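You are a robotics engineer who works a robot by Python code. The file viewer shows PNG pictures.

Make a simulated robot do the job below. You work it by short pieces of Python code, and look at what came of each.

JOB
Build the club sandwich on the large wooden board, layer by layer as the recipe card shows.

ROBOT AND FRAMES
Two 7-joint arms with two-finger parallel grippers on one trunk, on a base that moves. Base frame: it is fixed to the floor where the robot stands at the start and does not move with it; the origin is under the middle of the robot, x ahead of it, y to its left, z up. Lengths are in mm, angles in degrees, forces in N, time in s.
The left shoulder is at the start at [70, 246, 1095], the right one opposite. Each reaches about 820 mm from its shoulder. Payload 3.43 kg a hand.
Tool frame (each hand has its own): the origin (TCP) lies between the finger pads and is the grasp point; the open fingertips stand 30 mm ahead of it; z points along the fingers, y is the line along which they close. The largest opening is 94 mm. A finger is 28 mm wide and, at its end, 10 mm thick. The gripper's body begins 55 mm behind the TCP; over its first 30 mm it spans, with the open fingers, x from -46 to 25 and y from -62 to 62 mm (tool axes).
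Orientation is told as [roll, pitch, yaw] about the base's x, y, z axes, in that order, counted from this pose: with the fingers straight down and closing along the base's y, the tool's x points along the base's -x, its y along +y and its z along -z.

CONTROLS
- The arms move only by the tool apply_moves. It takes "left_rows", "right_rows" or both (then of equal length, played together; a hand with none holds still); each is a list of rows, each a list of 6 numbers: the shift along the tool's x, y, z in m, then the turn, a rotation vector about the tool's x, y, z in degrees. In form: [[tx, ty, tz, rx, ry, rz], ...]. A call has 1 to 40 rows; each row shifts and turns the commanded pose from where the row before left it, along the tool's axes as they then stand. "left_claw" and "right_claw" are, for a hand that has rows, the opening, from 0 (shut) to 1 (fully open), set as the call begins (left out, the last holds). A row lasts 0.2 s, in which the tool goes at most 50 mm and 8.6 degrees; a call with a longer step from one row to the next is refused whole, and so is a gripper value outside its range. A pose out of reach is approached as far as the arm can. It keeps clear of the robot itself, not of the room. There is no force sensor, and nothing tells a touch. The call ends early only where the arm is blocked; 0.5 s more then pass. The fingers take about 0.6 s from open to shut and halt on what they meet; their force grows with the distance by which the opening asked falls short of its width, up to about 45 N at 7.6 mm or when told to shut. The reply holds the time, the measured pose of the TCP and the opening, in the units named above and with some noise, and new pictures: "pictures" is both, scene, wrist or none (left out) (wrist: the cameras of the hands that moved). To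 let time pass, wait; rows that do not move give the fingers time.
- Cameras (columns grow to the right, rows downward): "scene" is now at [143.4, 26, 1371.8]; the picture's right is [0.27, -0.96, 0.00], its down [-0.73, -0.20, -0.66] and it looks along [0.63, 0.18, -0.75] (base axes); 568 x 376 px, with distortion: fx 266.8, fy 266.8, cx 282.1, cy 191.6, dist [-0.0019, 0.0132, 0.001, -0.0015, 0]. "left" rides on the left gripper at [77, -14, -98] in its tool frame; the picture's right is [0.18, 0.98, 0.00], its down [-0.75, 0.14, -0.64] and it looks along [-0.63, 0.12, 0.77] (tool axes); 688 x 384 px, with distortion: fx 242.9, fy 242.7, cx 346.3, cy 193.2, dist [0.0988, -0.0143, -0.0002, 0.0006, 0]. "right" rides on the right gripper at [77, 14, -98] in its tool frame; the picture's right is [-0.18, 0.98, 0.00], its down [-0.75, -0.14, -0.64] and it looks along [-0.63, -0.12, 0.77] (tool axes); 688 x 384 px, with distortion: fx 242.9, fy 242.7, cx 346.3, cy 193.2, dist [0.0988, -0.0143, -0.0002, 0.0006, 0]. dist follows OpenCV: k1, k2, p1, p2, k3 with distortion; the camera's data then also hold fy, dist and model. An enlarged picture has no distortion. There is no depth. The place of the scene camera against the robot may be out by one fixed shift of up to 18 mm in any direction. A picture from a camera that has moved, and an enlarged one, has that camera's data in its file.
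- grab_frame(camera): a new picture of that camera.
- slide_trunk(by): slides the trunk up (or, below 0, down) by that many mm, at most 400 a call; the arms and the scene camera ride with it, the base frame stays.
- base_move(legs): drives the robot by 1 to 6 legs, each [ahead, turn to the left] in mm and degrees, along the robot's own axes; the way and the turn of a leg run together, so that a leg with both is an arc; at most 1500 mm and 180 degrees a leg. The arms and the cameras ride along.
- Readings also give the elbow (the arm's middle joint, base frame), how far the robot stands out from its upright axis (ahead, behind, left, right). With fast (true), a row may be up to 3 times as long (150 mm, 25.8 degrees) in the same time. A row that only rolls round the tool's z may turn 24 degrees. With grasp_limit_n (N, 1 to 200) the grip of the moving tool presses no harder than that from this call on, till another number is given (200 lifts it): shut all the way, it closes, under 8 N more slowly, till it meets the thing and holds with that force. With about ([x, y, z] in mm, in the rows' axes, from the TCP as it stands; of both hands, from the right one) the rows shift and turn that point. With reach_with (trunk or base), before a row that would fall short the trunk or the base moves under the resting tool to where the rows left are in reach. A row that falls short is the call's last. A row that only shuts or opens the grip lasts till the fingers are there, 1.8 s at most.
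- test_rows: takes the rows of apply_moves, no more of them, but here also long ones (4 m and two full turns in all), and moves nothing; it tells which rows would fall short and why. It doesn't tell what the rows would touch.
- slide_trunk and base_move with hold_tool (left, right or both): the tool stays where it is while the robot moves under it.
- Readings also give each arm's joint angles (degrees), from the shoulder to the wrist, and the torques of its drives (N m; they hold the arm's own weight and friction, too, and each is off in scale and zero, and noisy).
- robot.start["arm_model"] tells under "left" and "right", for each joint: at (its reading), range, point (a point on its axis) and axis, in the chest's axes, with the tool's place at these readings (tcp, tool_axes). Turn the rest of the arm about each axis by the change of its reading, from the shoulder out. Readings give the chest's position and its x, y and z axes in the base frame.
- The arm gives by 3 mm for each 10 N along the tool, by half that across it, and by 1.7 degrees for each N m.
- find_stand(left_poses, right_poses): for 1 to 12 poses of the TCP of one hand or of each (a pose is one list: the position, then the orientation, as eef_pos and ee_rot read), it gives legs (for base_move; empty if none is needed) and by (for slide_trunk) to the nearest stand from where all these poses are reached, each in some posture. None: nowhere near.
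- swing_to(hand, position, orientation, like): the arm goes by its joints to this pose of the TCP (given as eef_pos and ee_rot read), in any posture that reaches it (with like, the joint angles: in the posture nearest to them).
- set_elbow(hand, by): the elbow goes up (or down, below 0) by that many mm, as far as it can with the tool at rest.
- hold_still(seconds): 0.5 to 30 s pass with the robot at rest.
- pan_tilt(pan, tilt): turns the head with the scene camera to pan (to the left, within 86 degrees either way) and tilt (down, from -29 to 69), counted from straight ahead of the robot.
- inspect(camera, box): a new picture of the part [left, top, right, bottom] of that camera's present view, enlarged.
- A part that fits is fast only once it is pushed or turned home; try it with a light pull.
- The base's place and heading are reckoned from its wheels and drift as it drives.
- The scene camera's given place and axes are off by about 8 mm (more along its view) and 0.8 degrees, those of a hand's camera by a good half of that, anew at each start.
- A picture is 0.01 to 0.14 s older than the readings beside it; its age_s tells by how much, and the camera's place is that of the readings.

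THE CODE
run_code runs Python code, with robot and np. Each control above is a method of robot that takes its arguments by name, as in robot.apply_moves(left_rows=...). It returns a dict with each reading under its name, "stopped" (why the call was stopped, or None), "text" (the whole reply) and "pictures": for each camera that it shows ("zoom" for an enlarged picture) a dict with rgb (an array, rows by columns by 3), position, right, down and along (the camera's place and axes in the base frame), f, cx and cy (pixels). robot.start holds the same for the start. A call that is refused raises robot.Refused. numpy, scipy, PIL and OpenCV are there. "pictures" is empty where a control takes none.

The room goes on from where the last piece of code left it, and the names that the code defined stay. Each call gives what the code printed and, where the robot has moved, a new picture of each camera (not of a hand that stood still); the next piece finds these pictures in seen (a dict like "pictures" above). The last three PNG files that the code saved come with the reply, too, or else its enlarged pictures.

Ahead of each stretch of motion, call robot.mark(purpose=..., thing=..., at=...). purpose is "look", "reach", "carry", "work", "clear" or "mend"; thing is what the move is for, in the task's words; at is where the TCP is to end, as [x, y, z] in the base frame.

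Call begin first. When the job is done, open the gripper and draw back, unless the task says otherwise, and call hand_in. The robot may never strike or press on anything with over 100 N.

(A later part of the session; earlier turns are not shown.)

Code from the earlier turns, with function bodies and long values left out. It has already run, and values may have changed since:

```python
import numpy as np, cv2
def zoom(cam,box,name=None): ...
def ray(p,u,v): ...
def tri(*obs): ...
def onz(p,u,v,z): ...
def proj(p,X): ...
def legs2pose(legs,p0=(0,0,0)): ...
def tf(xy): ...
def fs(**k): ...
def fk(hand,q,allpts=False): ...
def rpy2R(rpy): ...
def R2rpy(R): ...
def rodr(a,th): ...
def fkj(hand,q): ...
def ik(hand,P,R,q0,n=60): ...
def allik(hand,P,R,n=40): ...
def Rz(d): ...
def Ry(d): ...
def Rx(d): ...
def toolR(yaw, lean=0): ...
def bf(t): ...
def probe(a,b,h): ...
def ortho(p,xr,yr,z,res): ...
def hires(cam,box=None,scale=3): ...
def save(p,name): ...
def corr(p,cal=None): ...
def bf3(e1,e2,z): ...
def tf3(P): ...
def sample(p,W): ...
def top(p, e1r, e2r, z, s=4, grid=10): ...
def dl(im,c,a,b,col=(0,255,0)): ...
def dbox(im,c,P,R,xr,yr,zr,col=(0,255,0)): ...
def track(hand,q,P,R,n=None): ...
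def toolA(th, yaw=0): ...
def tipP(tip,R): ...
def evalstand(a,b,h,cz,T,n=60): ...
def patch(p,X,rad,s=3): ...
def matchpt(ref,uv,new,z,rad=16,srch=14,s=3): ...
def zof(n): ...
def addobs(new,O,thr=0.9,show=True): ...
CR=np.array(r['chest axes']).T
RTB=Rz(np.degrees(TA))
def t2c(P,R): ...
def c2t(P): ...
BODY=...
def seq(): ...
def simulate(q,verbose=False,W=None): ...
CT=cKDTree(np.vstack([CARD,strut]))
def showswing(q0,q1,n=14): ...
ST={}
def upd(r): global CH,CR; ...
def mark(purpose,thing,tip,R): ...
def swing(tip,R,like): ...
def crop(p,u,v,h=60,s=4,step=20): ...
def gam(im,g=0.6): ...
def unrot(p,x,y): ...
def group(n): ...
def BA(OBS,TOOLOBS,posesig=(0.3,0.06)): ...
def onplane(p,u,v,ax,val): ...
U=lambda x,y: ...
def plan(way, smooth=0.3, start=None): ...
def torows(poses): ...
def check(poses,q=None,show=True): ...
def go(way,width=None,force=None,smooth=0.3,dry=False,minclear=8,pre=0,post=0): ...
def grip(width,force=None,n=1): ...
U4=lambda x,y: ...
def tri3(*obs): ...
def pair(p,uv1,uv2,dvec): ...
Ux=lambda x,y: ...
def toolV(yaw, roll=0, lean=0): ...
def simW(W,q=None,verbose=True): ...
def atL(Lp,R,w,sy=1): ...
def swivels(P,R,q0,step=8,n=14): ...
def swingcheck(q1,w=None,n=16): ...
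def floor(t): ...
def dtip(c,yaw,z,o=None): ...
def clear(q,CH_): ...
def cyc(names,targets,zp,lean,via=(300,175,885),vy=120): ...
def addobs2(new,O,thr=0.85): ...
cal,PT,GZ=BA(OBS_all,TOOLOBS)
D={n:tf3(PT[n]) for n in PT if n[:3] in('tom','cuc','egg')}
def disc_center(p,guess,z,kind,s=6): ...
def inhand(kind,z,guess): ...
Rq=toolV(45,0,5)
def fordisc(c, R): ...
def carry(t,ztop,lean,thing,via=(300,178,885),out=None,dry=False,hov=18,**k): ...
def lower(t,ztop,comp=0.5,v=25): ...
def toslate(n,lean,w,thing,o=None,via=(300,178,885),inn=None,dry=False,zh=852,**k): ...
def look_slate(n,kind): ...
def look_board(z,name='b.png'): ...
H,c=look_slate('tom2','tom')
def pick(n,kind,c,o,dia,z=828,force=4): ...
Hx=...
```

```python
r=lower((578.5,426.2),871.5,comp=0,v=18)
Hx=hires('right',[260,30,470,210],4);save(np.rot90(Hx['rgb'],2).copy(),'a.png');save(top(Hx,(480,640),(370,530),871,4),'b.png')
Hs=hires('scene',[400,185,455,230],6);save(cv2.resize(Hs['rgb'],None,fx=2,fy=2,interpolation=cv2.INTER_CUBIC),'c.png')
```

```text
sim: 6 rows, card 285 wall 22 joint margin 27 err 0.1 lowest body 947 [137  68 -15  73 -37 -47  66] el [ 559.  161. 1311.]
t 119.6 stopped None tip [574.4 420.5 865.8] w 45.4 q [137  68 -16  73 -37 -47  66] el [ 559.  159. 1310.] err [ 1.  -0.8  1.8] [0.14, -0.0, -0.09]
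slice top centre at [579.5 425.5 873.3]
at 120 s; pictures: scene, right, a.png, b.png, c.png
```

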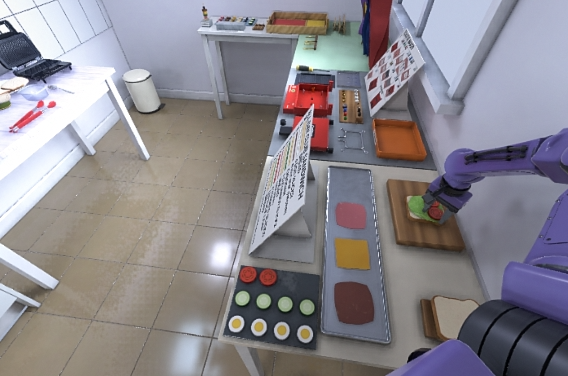

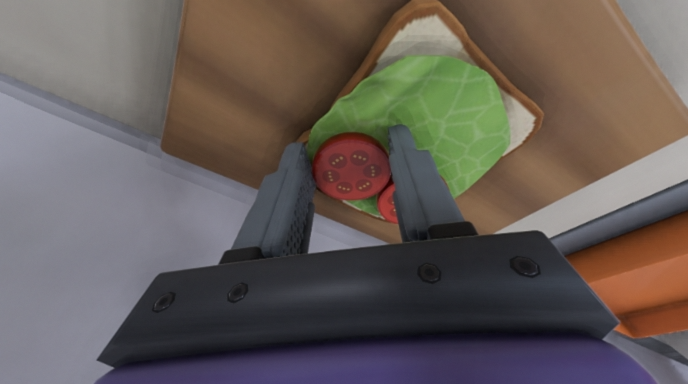

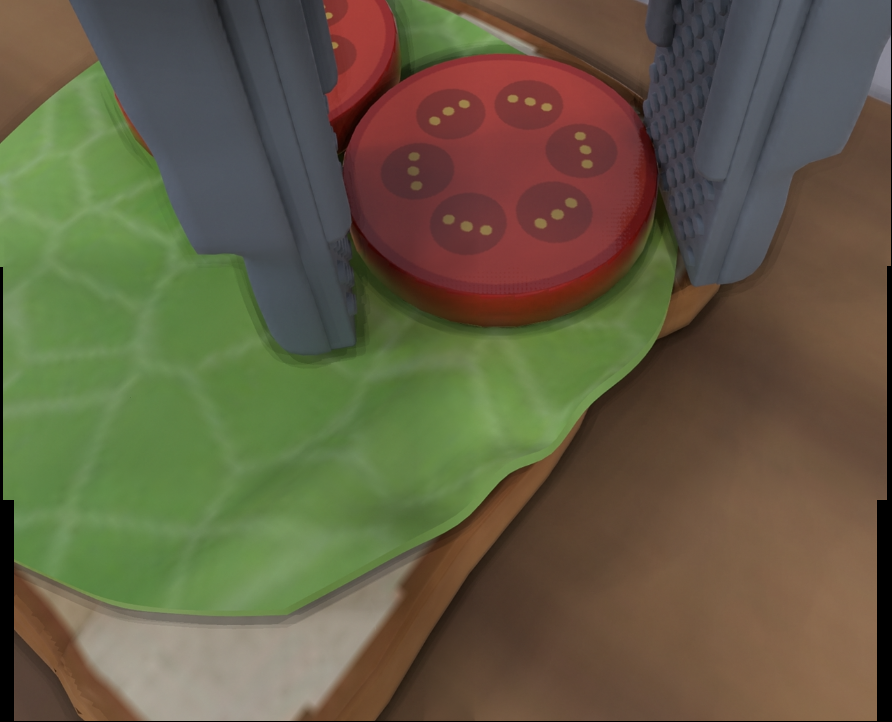

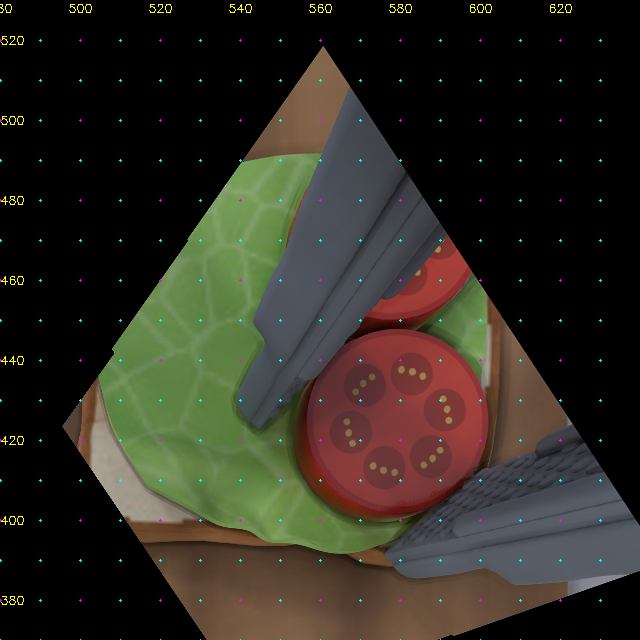

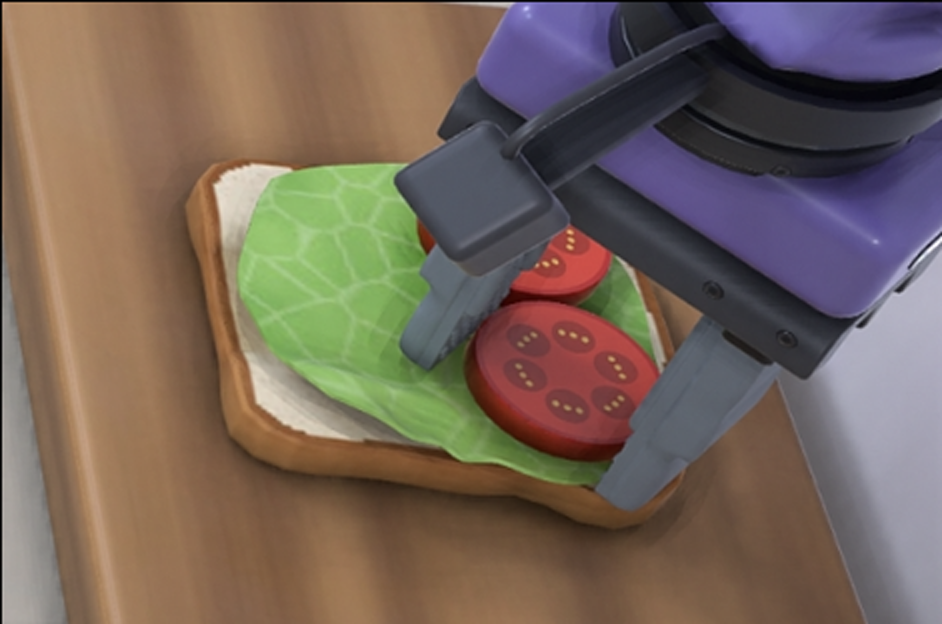

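```python
def toslate(n,lean,w,thing,o=None,via=(300,178,885),inn=None,dry=False,zh=852,**k):
    Rp,Rq,Rv=toolV(135,0,lean),ST['cR'],toolV(120,0,lean)
    t0=ST['cP']+30*Rq[:,2];h=dtip(D[n],135,zh,o)
    mark('clear',thing,t0+[0,0,30],Rq)
    if not dry and abs(ST['w']-w)>2:
        grip(w);Hx=hires('right',[260,30,470,210],4);save(np.rot90(Hx['rgb'],2).copy(),'b.png')
    mark('reach',thing,dtip(D[n],135,828,o),Rp)
    way=[(t0+[0,0,26],Rq,80),(t0+[-25,-25,42],Rq,150),(via,Rv,190,41)]+([(h+inn,Rp,170)] if inn is not None else [])+[(h+[3,-3,14],Rp,150),(h,Rp,70)]
    return go(way,smooth=0.45,dry=dry,**k)
r=toslate('tom1',5,53,'tomato slice',inn=[30,-25,18],via=(300,165,885))
if r: H,c=look_slate('tom1','tom');save(np.rot90(H['rgb'],2).copy(),'a.png')
```

```text
t 120.8 stopped None tip [574.1 421.6 863.5] w 50.8 q [137  68 -15  73 -36 -47  66] el [ 558.  161. 1309.] err [ 0.7  0.5 -0.5] [-0.14, 0.0, -0.11]
sim: 22 rows, card 8 wall 22 joint margin 7 err 0.3 lowest body 934 [122  -2  15 112 -58 -15  65] el [ 224.  128. 1388.]
t 125.6 stopped None tip [ 99.7 163.2 851.8] w 52.5 q [123  -4  13 112 -54 -13  60] el [ 218.  120. 1388.] err [-0.2  0.7 -0.2] [0.07, 0.07, -0.1]
tom1 seen [ 94.4 168.2 833.8] 12.77 18 was [ 95.  167.4 833.8]
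at 126 s; pictures: scene, right, b.png, a.png
```

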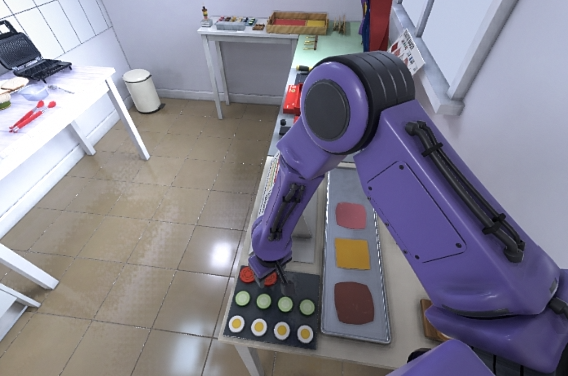

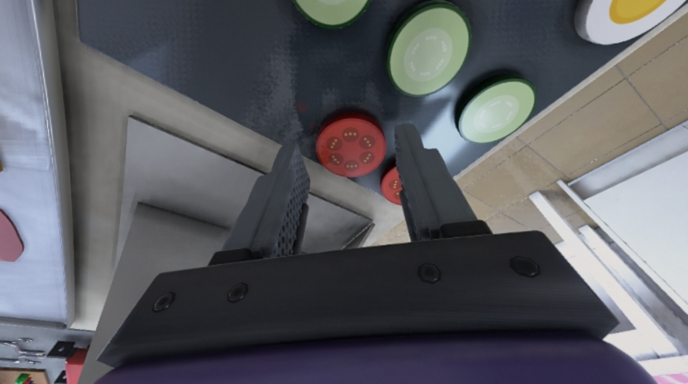

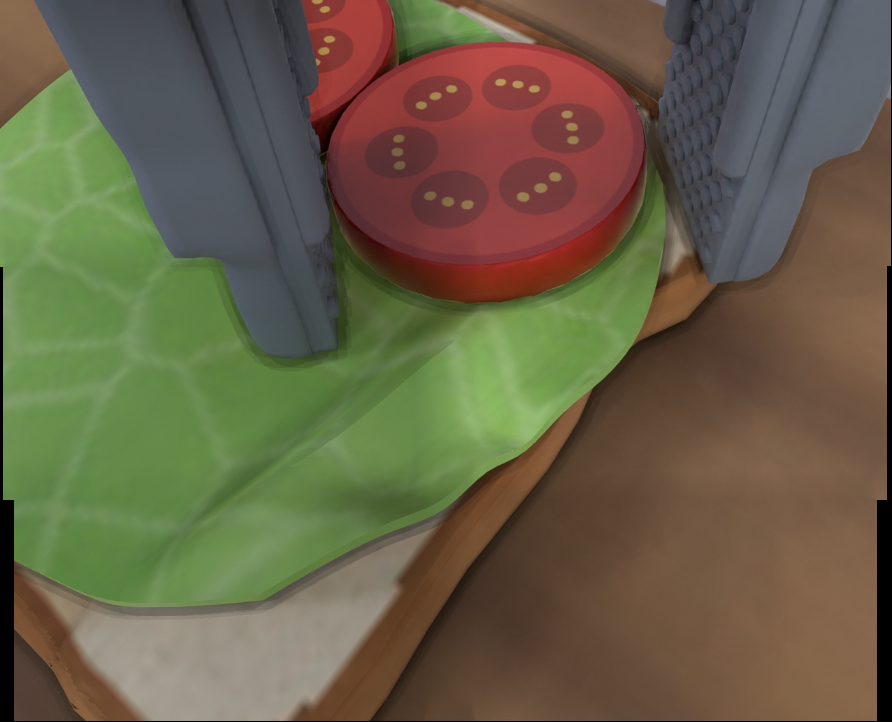

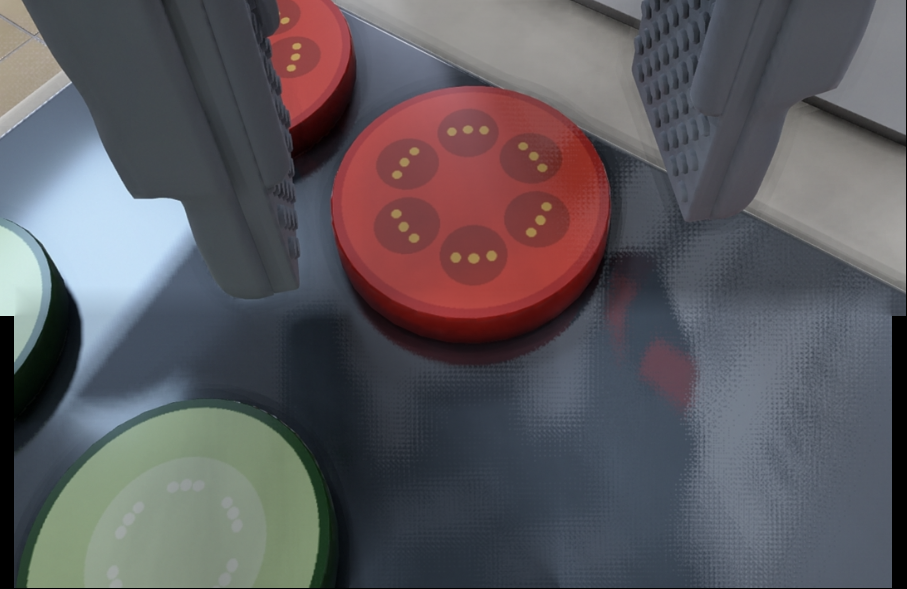

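```python
if pick('tom1','tom',c,7,45.5,z=828.5):
    r=carry((527.5,473.3),872,5,'tomato slice',out=[30,-28,42],via=(300,168,885),hov=22,minclear=5)
    if r:
        Hx=hires('right',[200,0,500,230],3);save(np.rot90(Hx['rgb'],2).copy(),'a.png');save(top(Hx,(480,640),(370,530),871,4),'b.png')
        Hs=hires('scene',[400,185,455,230],6);save(cv2.resize(Hs['rgb'],None,fx=2,fy=2,interpolation=cv2.INTER_CUBIC),'c.png')
```

```text
sim: 5 rows, card 8 wall 301 joint margin 16 err 0.0 lowest body 911 [119  -7  12 109 -55 -10  61] el [ 202.  120. 1370.]
NOT MOVED: every row is in reach
HIGH - not closing
at 126 s; pictures: scene
```

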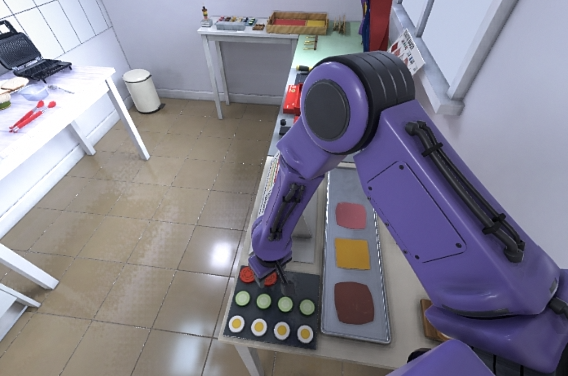

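```python
q=ST['q'];p,Rr,pts,_=fkj('right',q);tc=c2t(p);Rt=RTB.T@CR@Rr
for b in BODY:
    d,i=CT.query(tc+Rt@b)
    if d<30: print(b,tc+Rt@b,round(d,1))
print('wrist',c2t(pts[5]),CT.query(c2t(pts[5]))[0])
Hs=hires('scene',[235,190,315,295],6);save(Hs,'a.png')
Hl=hires('left',[440,130,560,260],4);save(np.rot90(Hl['rgb'],2).copy(),'b.png')
```

```text
[-46. -50. -55.] [107.5 226.  940.9] 18.3
[-46. -50. -97.] [110.2 223.3 982.7] 7.2
wrist [ 113.   149.8 1071.2] 91.23630934253212
at 126 s; pictures: a.png, b.png
```

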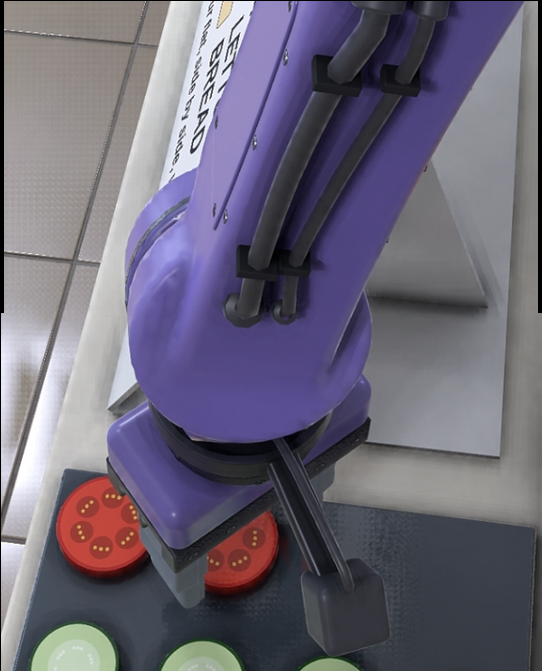

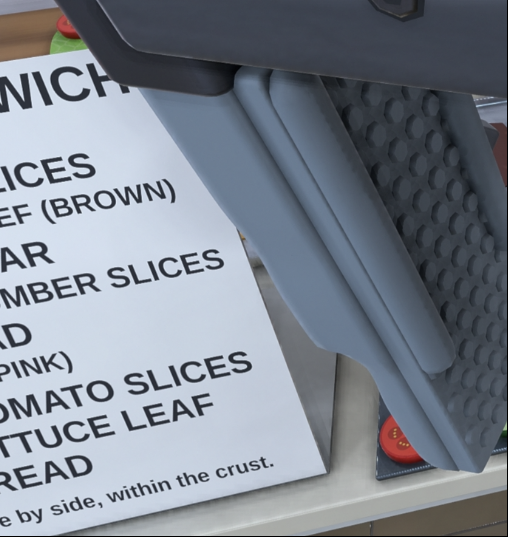

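```python
BODY=np.array([[x,y,z] for x in(-27,0,25) for y in(-50,0,50) for z in(-55,-97)]+[[-46,y,z] for y in(-36,36) for z in(-60,-97)]+[[x,y,z] for x in (70,110) for y in (-10,40) for z in(-90,-135)],float)
if pick('tom1','tom',c,7,45.5,z=828.5):
    r=carry((527.5,473.3),872,5,'tomato slice',out=[30,-28,42],via=(300,168,885),hov=22)
    if r:
        Hx=hires('right',[200,0,500,230],3);save(np.rot90(Hx['rgb'],2).copy(),'a.png');save(top(Hx,(480,640),(370,530),871,4),'b.png')
        Hs=hires('scene',[400,185,455,230],6);save(cv2.resize(Hs['rgb'],None,fx=2,fy=2,interpolation=cv2.INTER_CUBIC),'c.png')
```

```text
sim: 5 rows, card 18 wall 301 joint margin 16 err 0.0 lowest body 911 [119  -7  12 109 -55 -10  61] el [ 202.  120. 1370.]
t 127.1 stopped None tip [ 97.  162.8 828.4] w 52.5 q [119  -7  12 109 -54 -10  61] el [ 202.  118. 1367.] err [-1.4  0.3 -0.1] [0.14, 0.14, -0.2]
t 128.4 stopped None tip [ 96.7 162.9 828.3] w 45.6 q [119  -7  12 109 -54 -10  61] el [ 198.  120. 1370.] err [-1.7  0.4 -0.2] [0.07, 0.07, -0.1]
disc [ 93.3 169.4 833.8] r 12.81 n 11 in tool [-7.5 -2.1 25.1]
sim: 22 rows, card 18 wall 83 joint margin 7 err 0.2 lowest body 915 [122  60  -3  64 -26 -53  67] el [ 511.  187. 1311.]
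t 133.3 stopped None tip [522.4 469.4 889.1] w 45.6 q [122  61  -1  64 -26 -54  67] el [ 517.  185. 1308.] err [0.1 1.3 0.6] [-0.42, 0.42, -0.0]
at 133 s; pictures: scene, right, a.png, b.png, c.png
```

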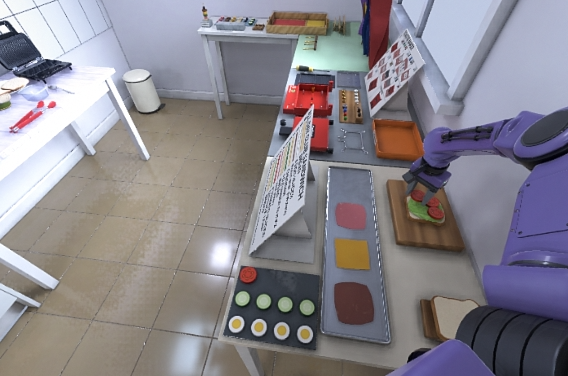

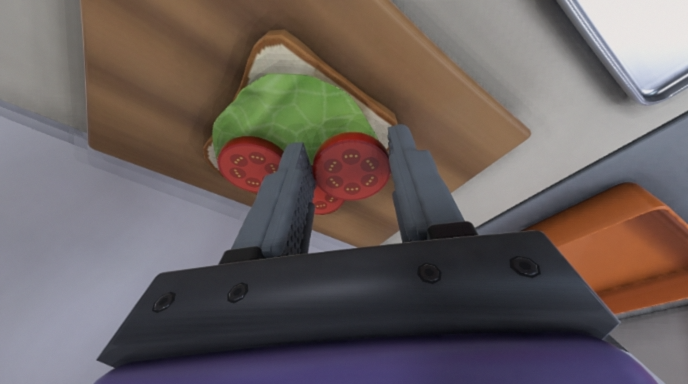

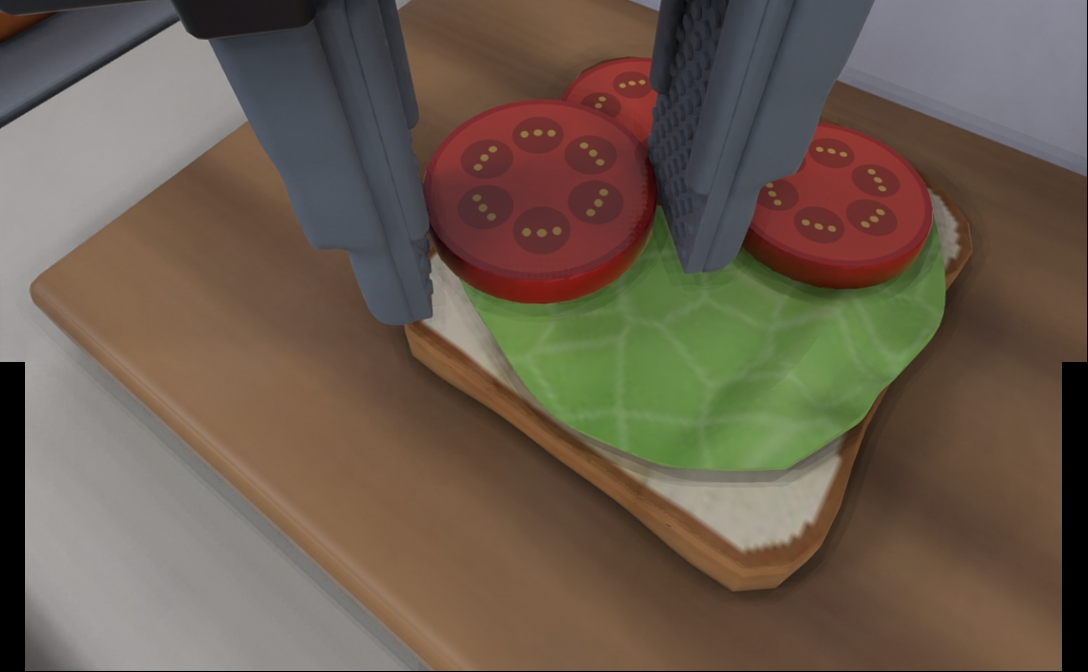

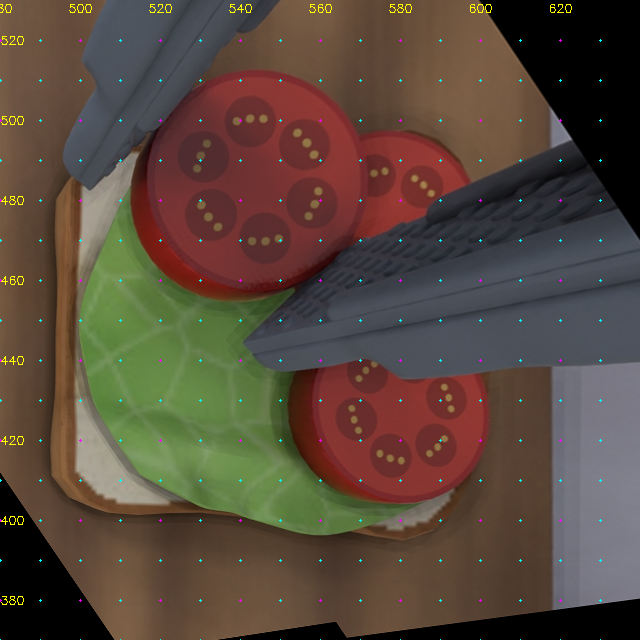

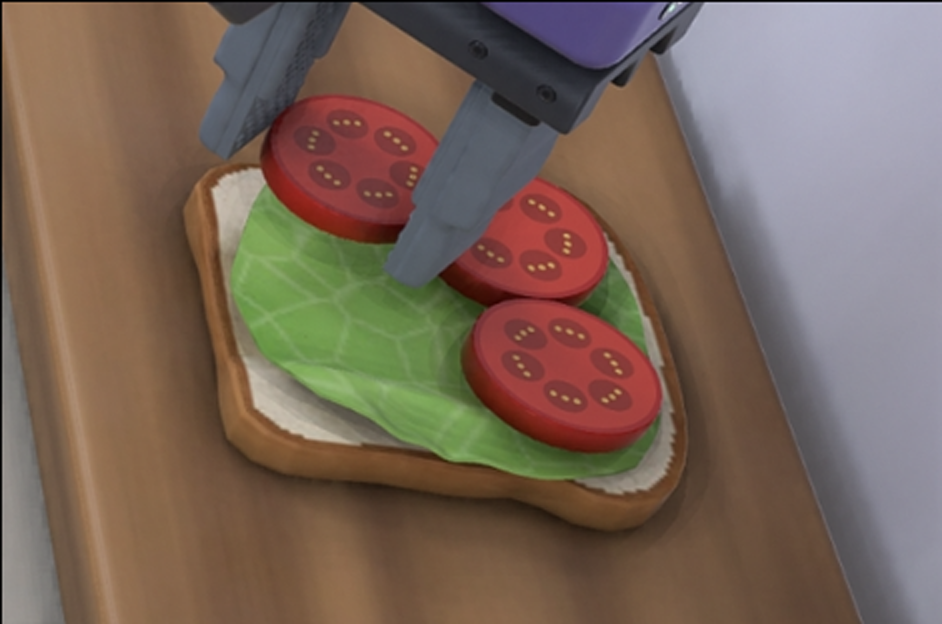

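```python
r=lower((527.5,473.3),871.3,comp=0,v=22)
Hx=hires('right',[240,30,470,210],4);save(np.rot90(Hx['rgb'],2).copy(),'a.png')
# dry run of the way to the last tomato
r_=toslate('tom0',5,53,'tomato slice',inn=[35,-25,18],via=(300,168,885),dry=True)
```

```text
sim: 5 rows, card 234 wall 83 joint margin 49 err 0.0 lowest body 948 [115  60   2  62 -26 -51  66] el [ 508.  192. 1294.]
t 134.7 stopped None tip [523.6 469.5 866.5] w 45.6 q [116  60   2  62 -25 -51  65] el [ 510.  192. 1293.] err [1.2 1.1 0.7] [0.14, 0.28, 0.13]
slice top centre at [528.5 474.5 872. ]
sim: 24 rows, card 26 wall 83 joint margin 7 err 0.3 lowest body 934 [117   0  22 102 -55 -26  66] el [ 221.  140. 1364.]
NOT MOVED: every row is in reach
at 135 s; pictures: scene, right, a.png
```

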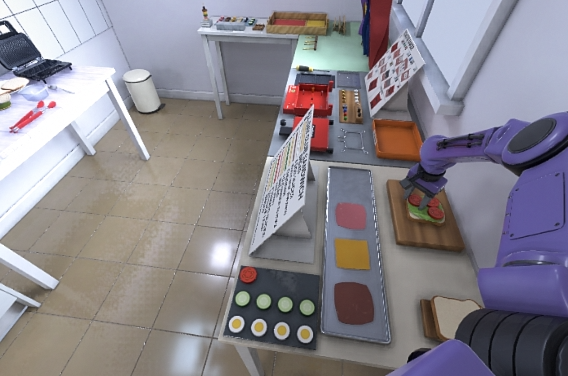

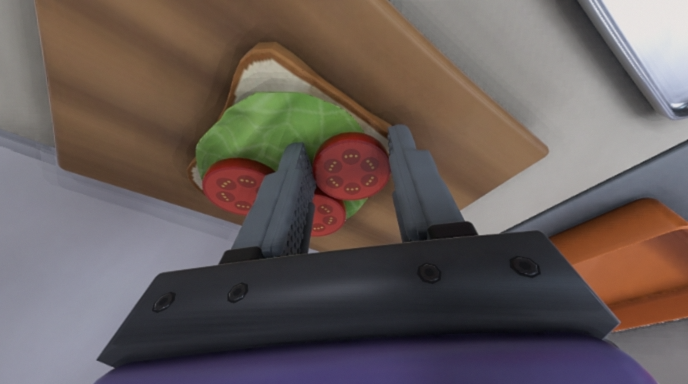

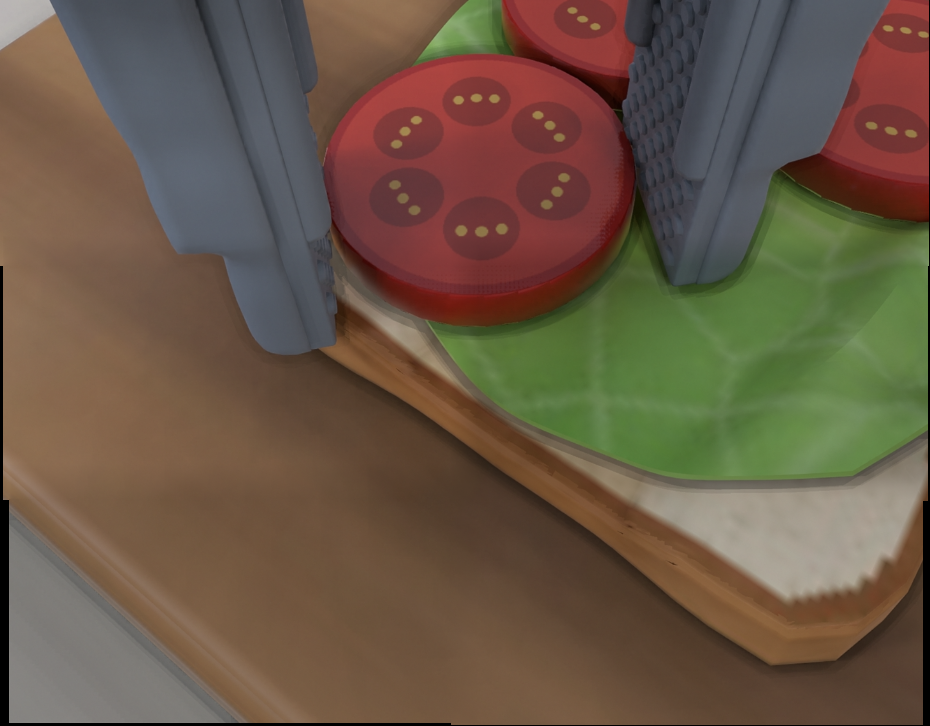

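```python
r=toslate('tom0',5,53,'tomato slice',inn=[35,-25,18],via=(300,168,885))
if r: H,c=look_slate('tom0','tom');save(np.rot90(H['rgb'],2).copy(),'a.png')
```

```text
t 135.2 stopped None tip [523.6 469.7 866.3] w 52.4 q [115  60   2  61 -25 -51  65] el [ 511.  191. 1296.] err [1.2 1.3 0.5] [0.14, 0.28, 0.13]
sim: 24 rows, card 26 wall 83 joint margin 7 err 0.3 lowest body 934 [117   0  22 102 -55 -26  66] el [ 221.  140. 1364.]
t 140.4 stopped None tip [ 43.  163.7 849.9] w 52.4 q [117  -1  22 102 -52 -26  64] el [ 217.  138. 1362.] err [-1.2  1.7 -2.1] [-0.0, -0.14, 0.09]
tom0 seen [ 38.2 168.4 833.8] 12.65 17 was [ 39.2 166.9 833.9]
at 140 s; pictures: scene, right, b.png, a.png
```

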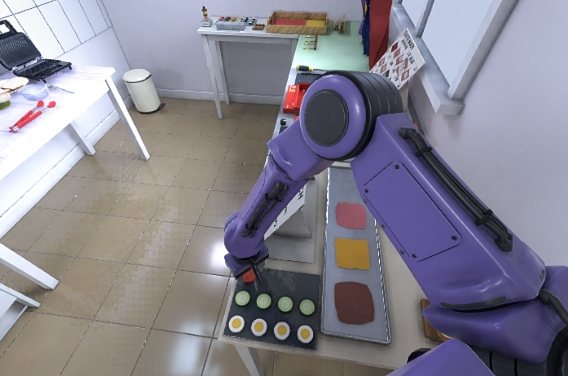

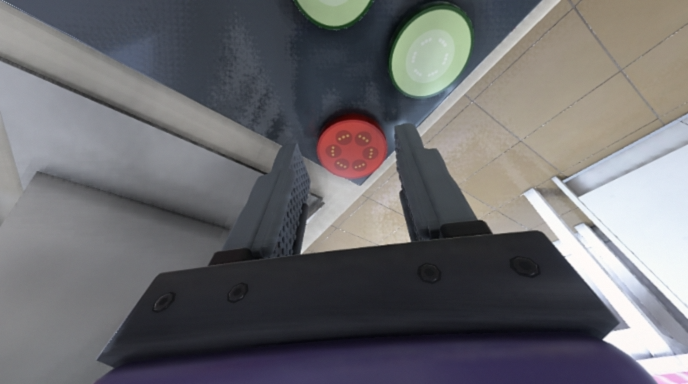

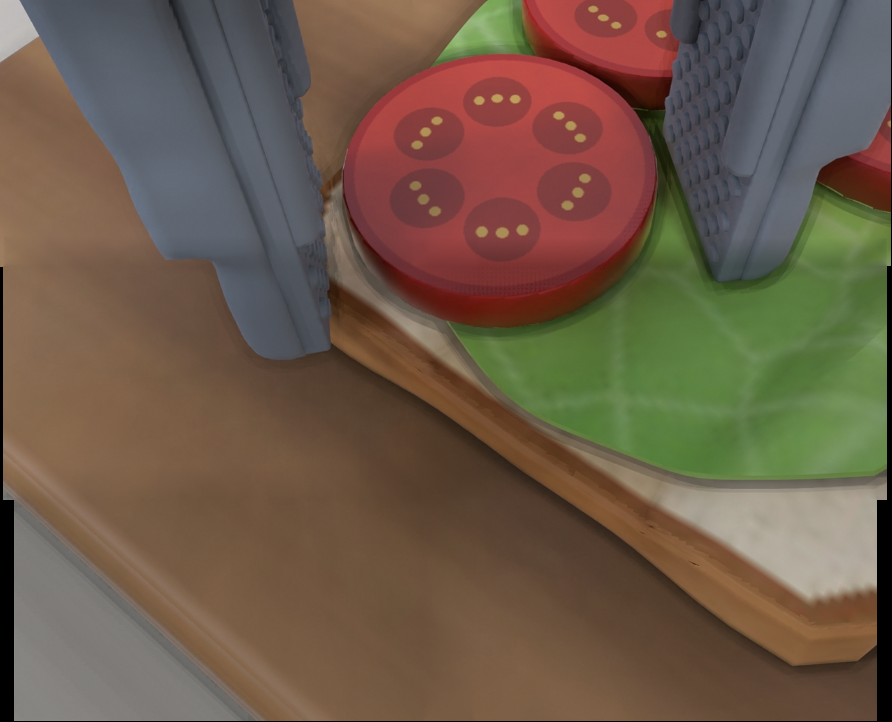

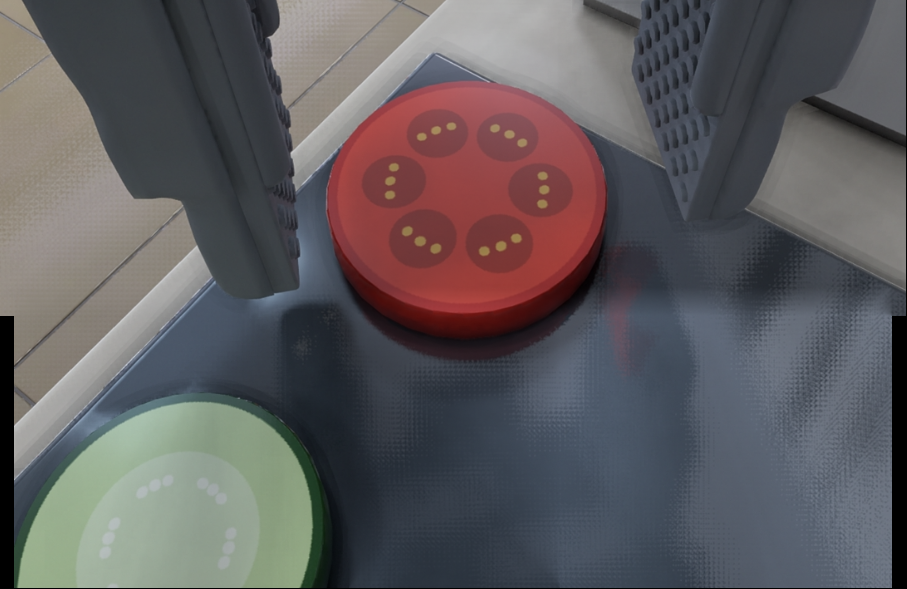

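```python
def boardpics(z,zb=None):
    Hx=hires('right',[200,0,500,230],3);save(np.rot90(Hx['rgb'],2).copy(),'a.png');save(top(Hx,(480,640),(370,530),z,4),'b.png')
    Hs=hires('scene',[400,178,458,230],6);save(cv2.resize(Hs['rgb'],None,fx=2,fy=2,interpolation=cv2.INTER_CUBIC),'c.png');return Hx,Hs
if pick('tom0','tom',c,7,45.5,z=828.5):
    r=carry((528,426.3),872,5,'tomato slice',out=[35,-28,42],via=(300,168,885),hov=22)
    if r: Hx,Hs=boardpics(871.5)
```

```text
sim: 5 rows, card 20 wall 301 joint margin 20 err 0.0 lowest body 911 [114  -3  20  99 -54 -23  65] el [ 206.  136. 1347.]
t 141.7 stopped None tip [ 42.3 164.  828.1] w 52.4 q [114  -3  20  99 -53 -23  64] el [ 209.  134. 1350.] err [ 0.1  1.4 -0.4] [-0.0, -0.0, 0.1]
t 143.0 stopped None tip [ 42.1 163.9 827.8] w 45.7 q [114  -3  20  99 -53 -23  64] el [ 205.  134. 1349.] err [-0.2  1.3 -0.7] [-0.0, -0.0, 0.1]
disc [ 38.6 168.7 833.8] r 12.72 n 8 in tool [-6.4 -0.9 24.5]
sim: 23 rows, card 21 wall 66 joint margin 7 err 0.3 lowest body 916 [140  62 -16  80 -37 -47  73] el [ 537.  166. 1338.]
t 148.2 stopped None tip [525.2 421.3 888.1] w 45.7 q [140  61 -17  80 -36 -46  72] el [ 536.  167. 1340.] err [ 1.4 -0.8  0.1] [0.07, 0.07, 0.11]
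at 148 s; pictures: scene, right, a.png, b.png, c.png
```

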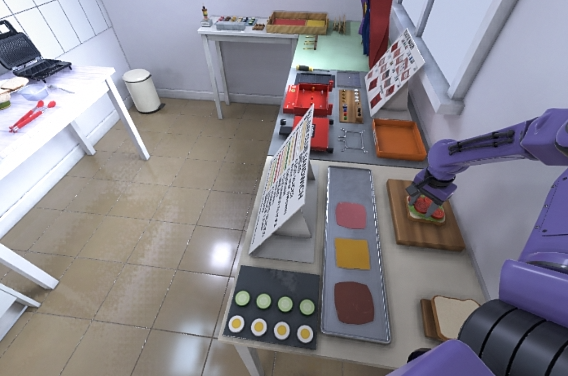

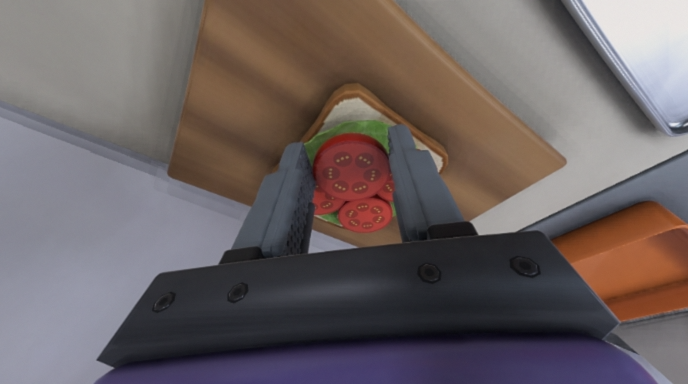

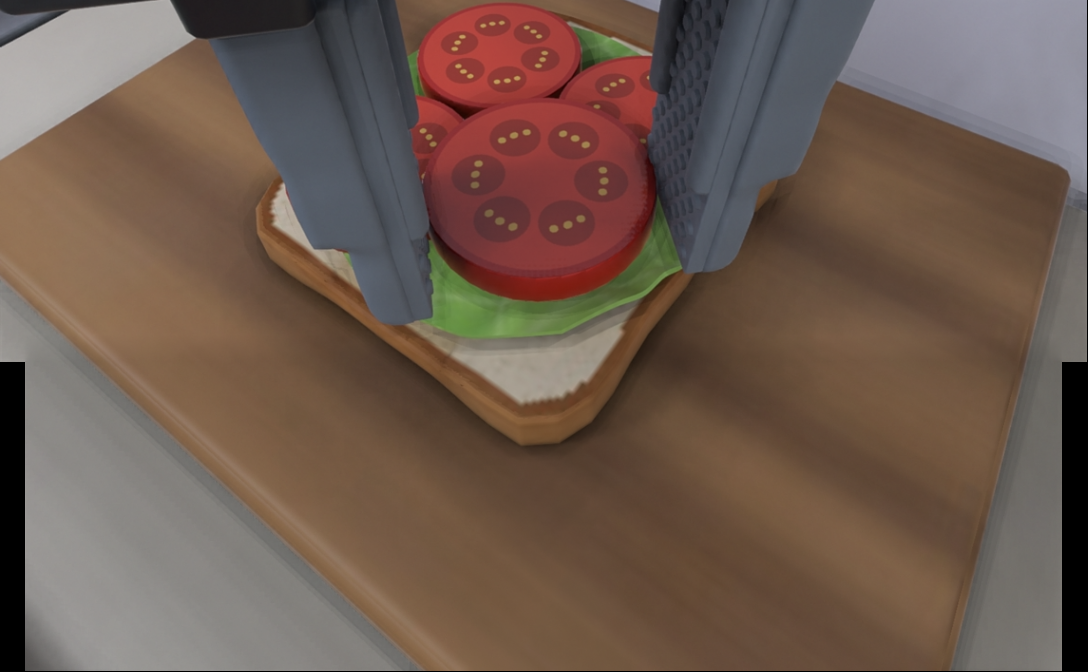

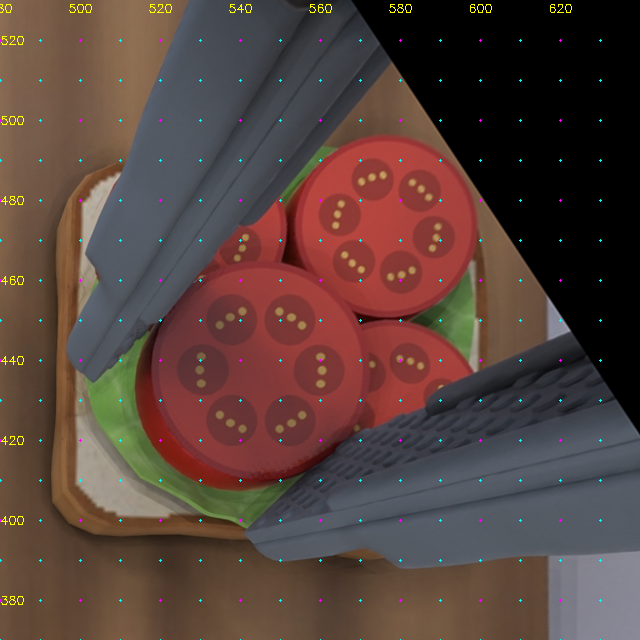

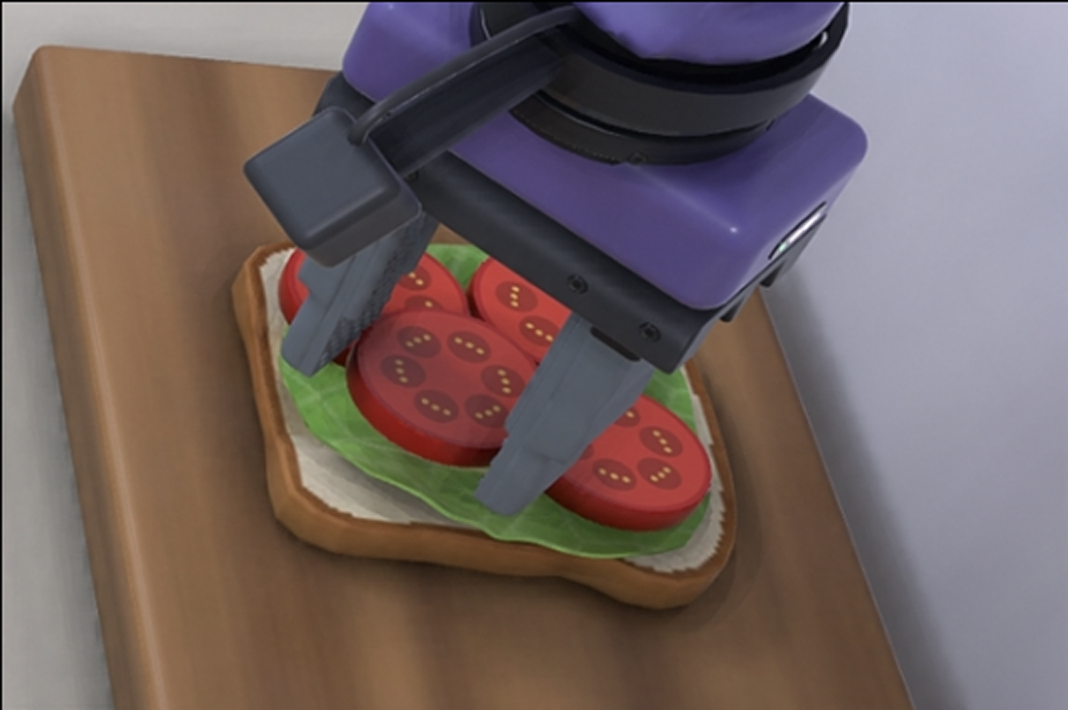

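```python
r=lower((528,426.5),871,comp=0,v=18)
Hx,Hs=boardpics(871.5)
```

```text
sim: 6 rows, card 236 wall 70 joint margin 32 err 0.0 lowest body 947 [133  62 -12  78 -36 -44  71] el [ 531.  174. 1323.]
t 149.7 stopped None tip [523.5 422.2 866.3] w 45.7 q [133  63 -12  78 -37 -45  72] el [ 536.  171. 1320.] err [-0.3 -0.2  1.3] [0.07, 0.07, 0.11]
slice top centre at [527.7 426.4 872.3]
at 150 s; pictures: scene, right, a.png, b.png, c.png
```

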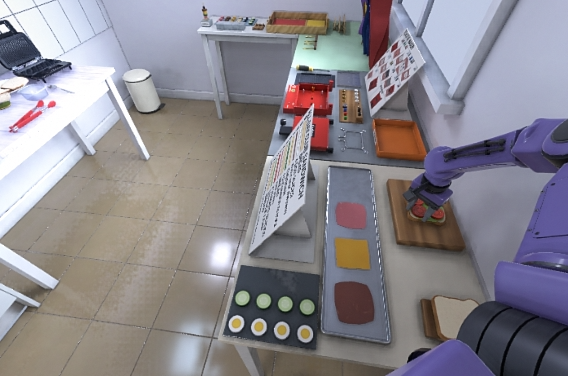

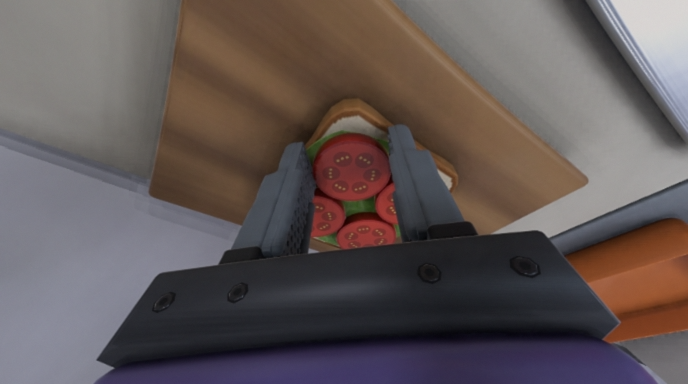

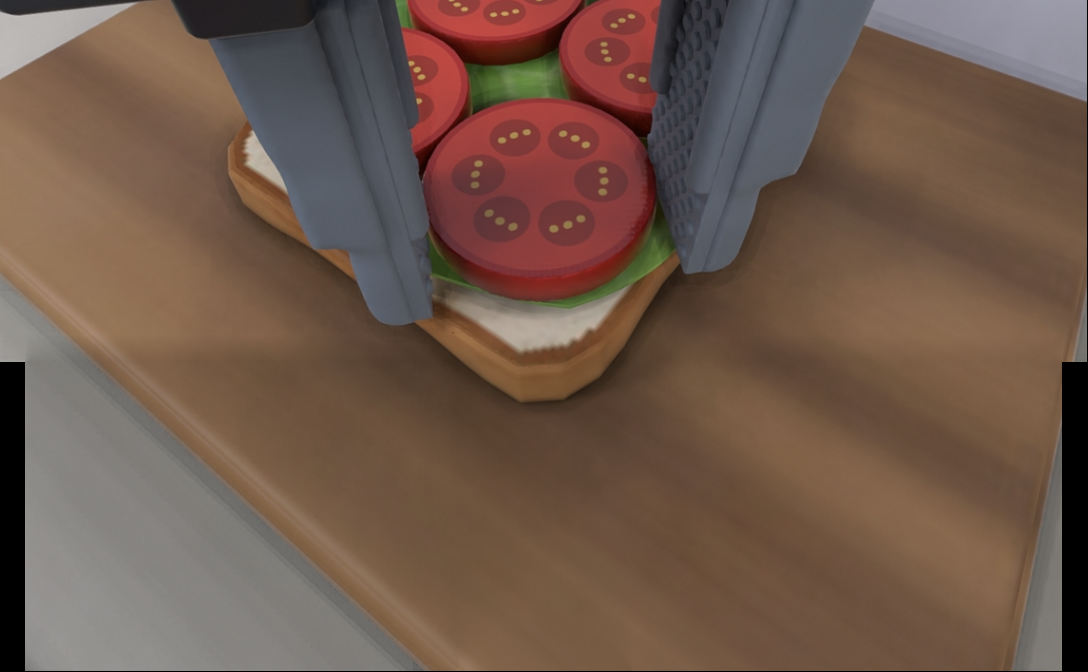

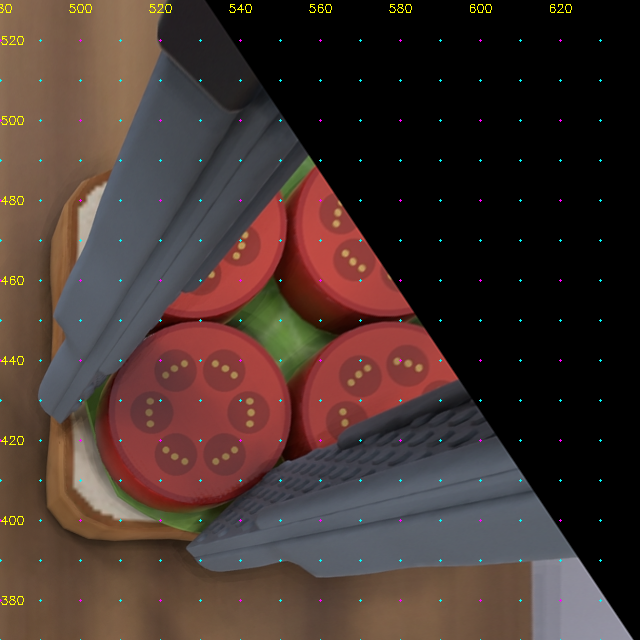

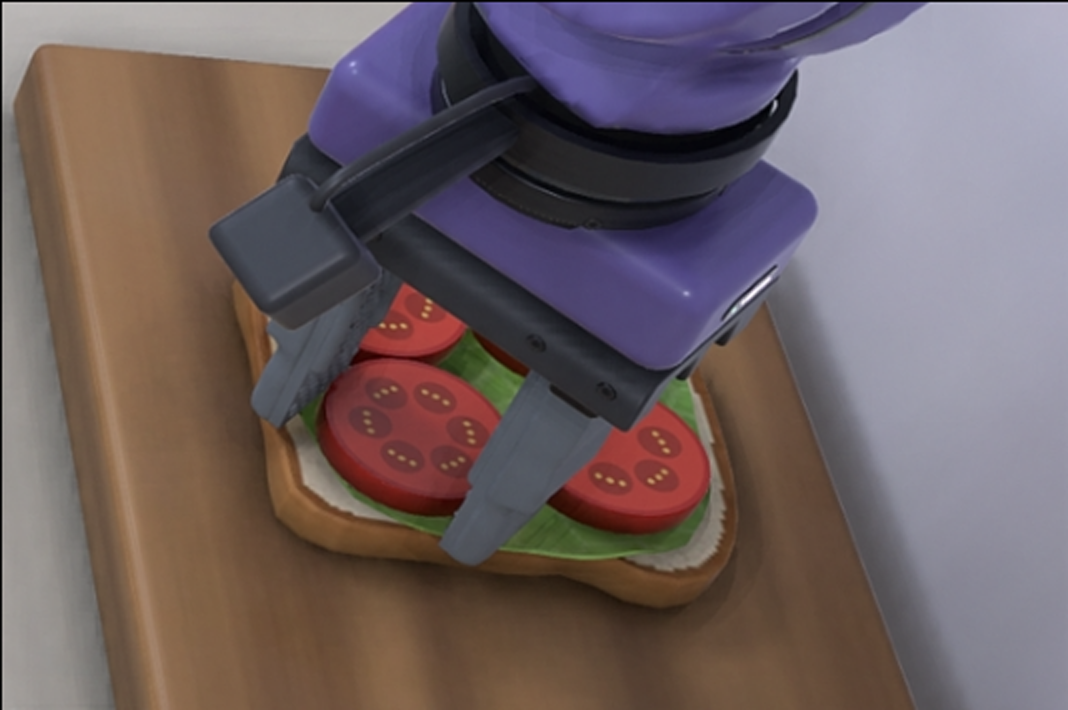

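```python
t0=ST['cP']+30*ST['cR'][:,2]
mark('clear','tomato slice',t0+[0,0,30],ST['cR'])
r=grip(52)
Hx=hires('right',[260,30,470,210],4);save(np.rot90(Hx['rgb'],2).copy(),'a.png')
V0=toolV(0)
HAM=[('up',t0+[0,0,28],Rq),('',t0+[-40,-10,40],toolV(38,0,4)),('hover',[325,386,862],V0),('pick',[325,386,823],V0),('lift',[335,400,930],V0),('over',[556,503,950],V0),('lay',[556,424,876],V0),('up',[550,415,910],V0)]
print(simW(HAM))
```

```text
t 150.2 stopped None tip [524.4 423.  863.6] w 51.8 q [133  63 -12  78 -37 -44  72] el [ 534.  175. 1323.] err [ 0.6  0.6 -1.4] [0.07, 0.07, 0.11]
up         [141  61 -17  80 -36 -47  73] card,wall [234.  66.] el [ 537.  165. 1341.] err 0.0
hover      [121  34  -5  87 -15 -36 124] card,wall [ 55. 111.] el [ 396.  202. 1354.] err 0.0
pick       [113  35  -2  82 -16 -34 123] card,wall [ 45. 213.] el [ 390.  212. 1322.] err 0.0
lift       [133  35  -9  89 -14 -45 125] card,wall [ 45. 188.] el [ 415.  183. 1394.] err 0.0
over       [114  58   1  42  -3 -75 103] card,wall [62. 48.] el [ 499.  196. 1293.] err 0.1
lay        [131  62 -16  70 -17 -51 101] card,wall [266.  48.] el [ 532.  174. 1319.] err 0.0
up         [143  58 -25  76 -17 -52 103] card,wall [261.  54.] el [ 533.  163. 1352.] err 0.0
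(array([44.7, 48. , 27.3,  0.1]), array([142.7,  58.4, -25. ,  76.5, -17.2, -51.6, 103.2]))
at 150 s; pictures: scene, right, a.png
```

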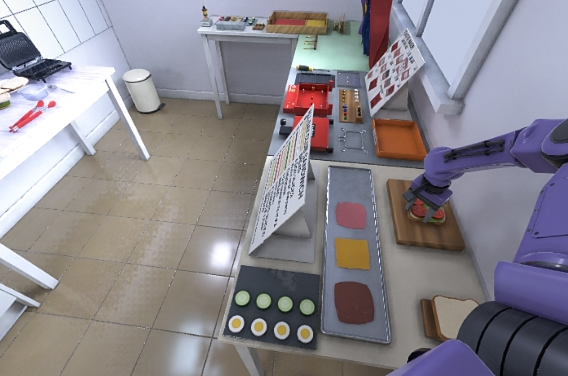

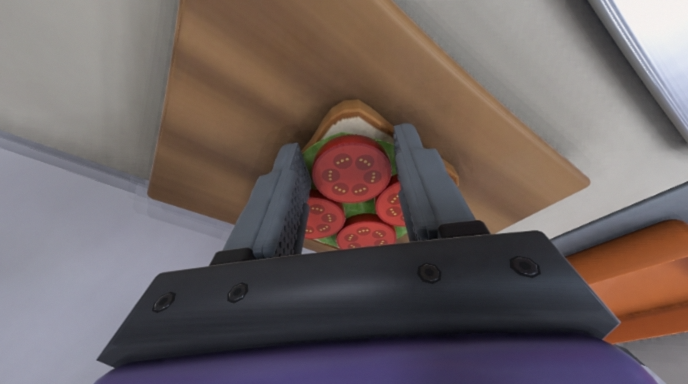

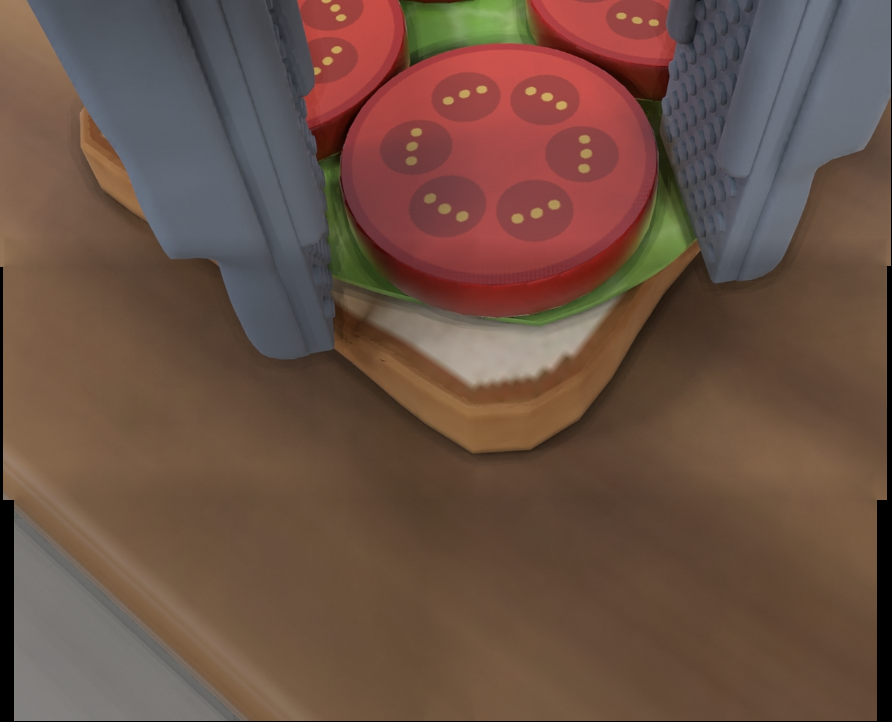

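```python
mark('reach','ham',[325,386,824],V0)
r=go([(t0+[0,0,28],Rq,80),(t0+[-40,-10,40],toolV(38,0,4),150),([335,388,880],V0,170),([325,386,858],V0,80)],smooth=0.45)
Hx=hires('right',[230,0,560,235],3);save(top(Hx,(255,395),(340,490),825.2,5),'a.png')
Hs=hires('scene',[395,180,460,235],6);save(top(Hs,(480,640),(370,530),871.5,4),'b.png');save(cv2.resize(Hs['rgb'],None,fx=2,fy=2,interpolation=cv2.INTER_CUBIC),'c.png')
```

```text
sim: 12 rows, card 53 wall 68 joint margin 30 err 0.3 lowest body 943 [120  34  -5  87 -15 -36 124] el [ 395.  203. 1351.]
t 153.1 stopped None tip [324.9 385.5 855.7] w 51.8 q [120  34  -5  86 -15 -36 124] el [ 395.  201. 1348.] err [-0.1 -0.5 -2.3] [-0.1, 0.0, -0.2]
at 153 s; pictures: scene, right, a.png, b.png, c.png
```

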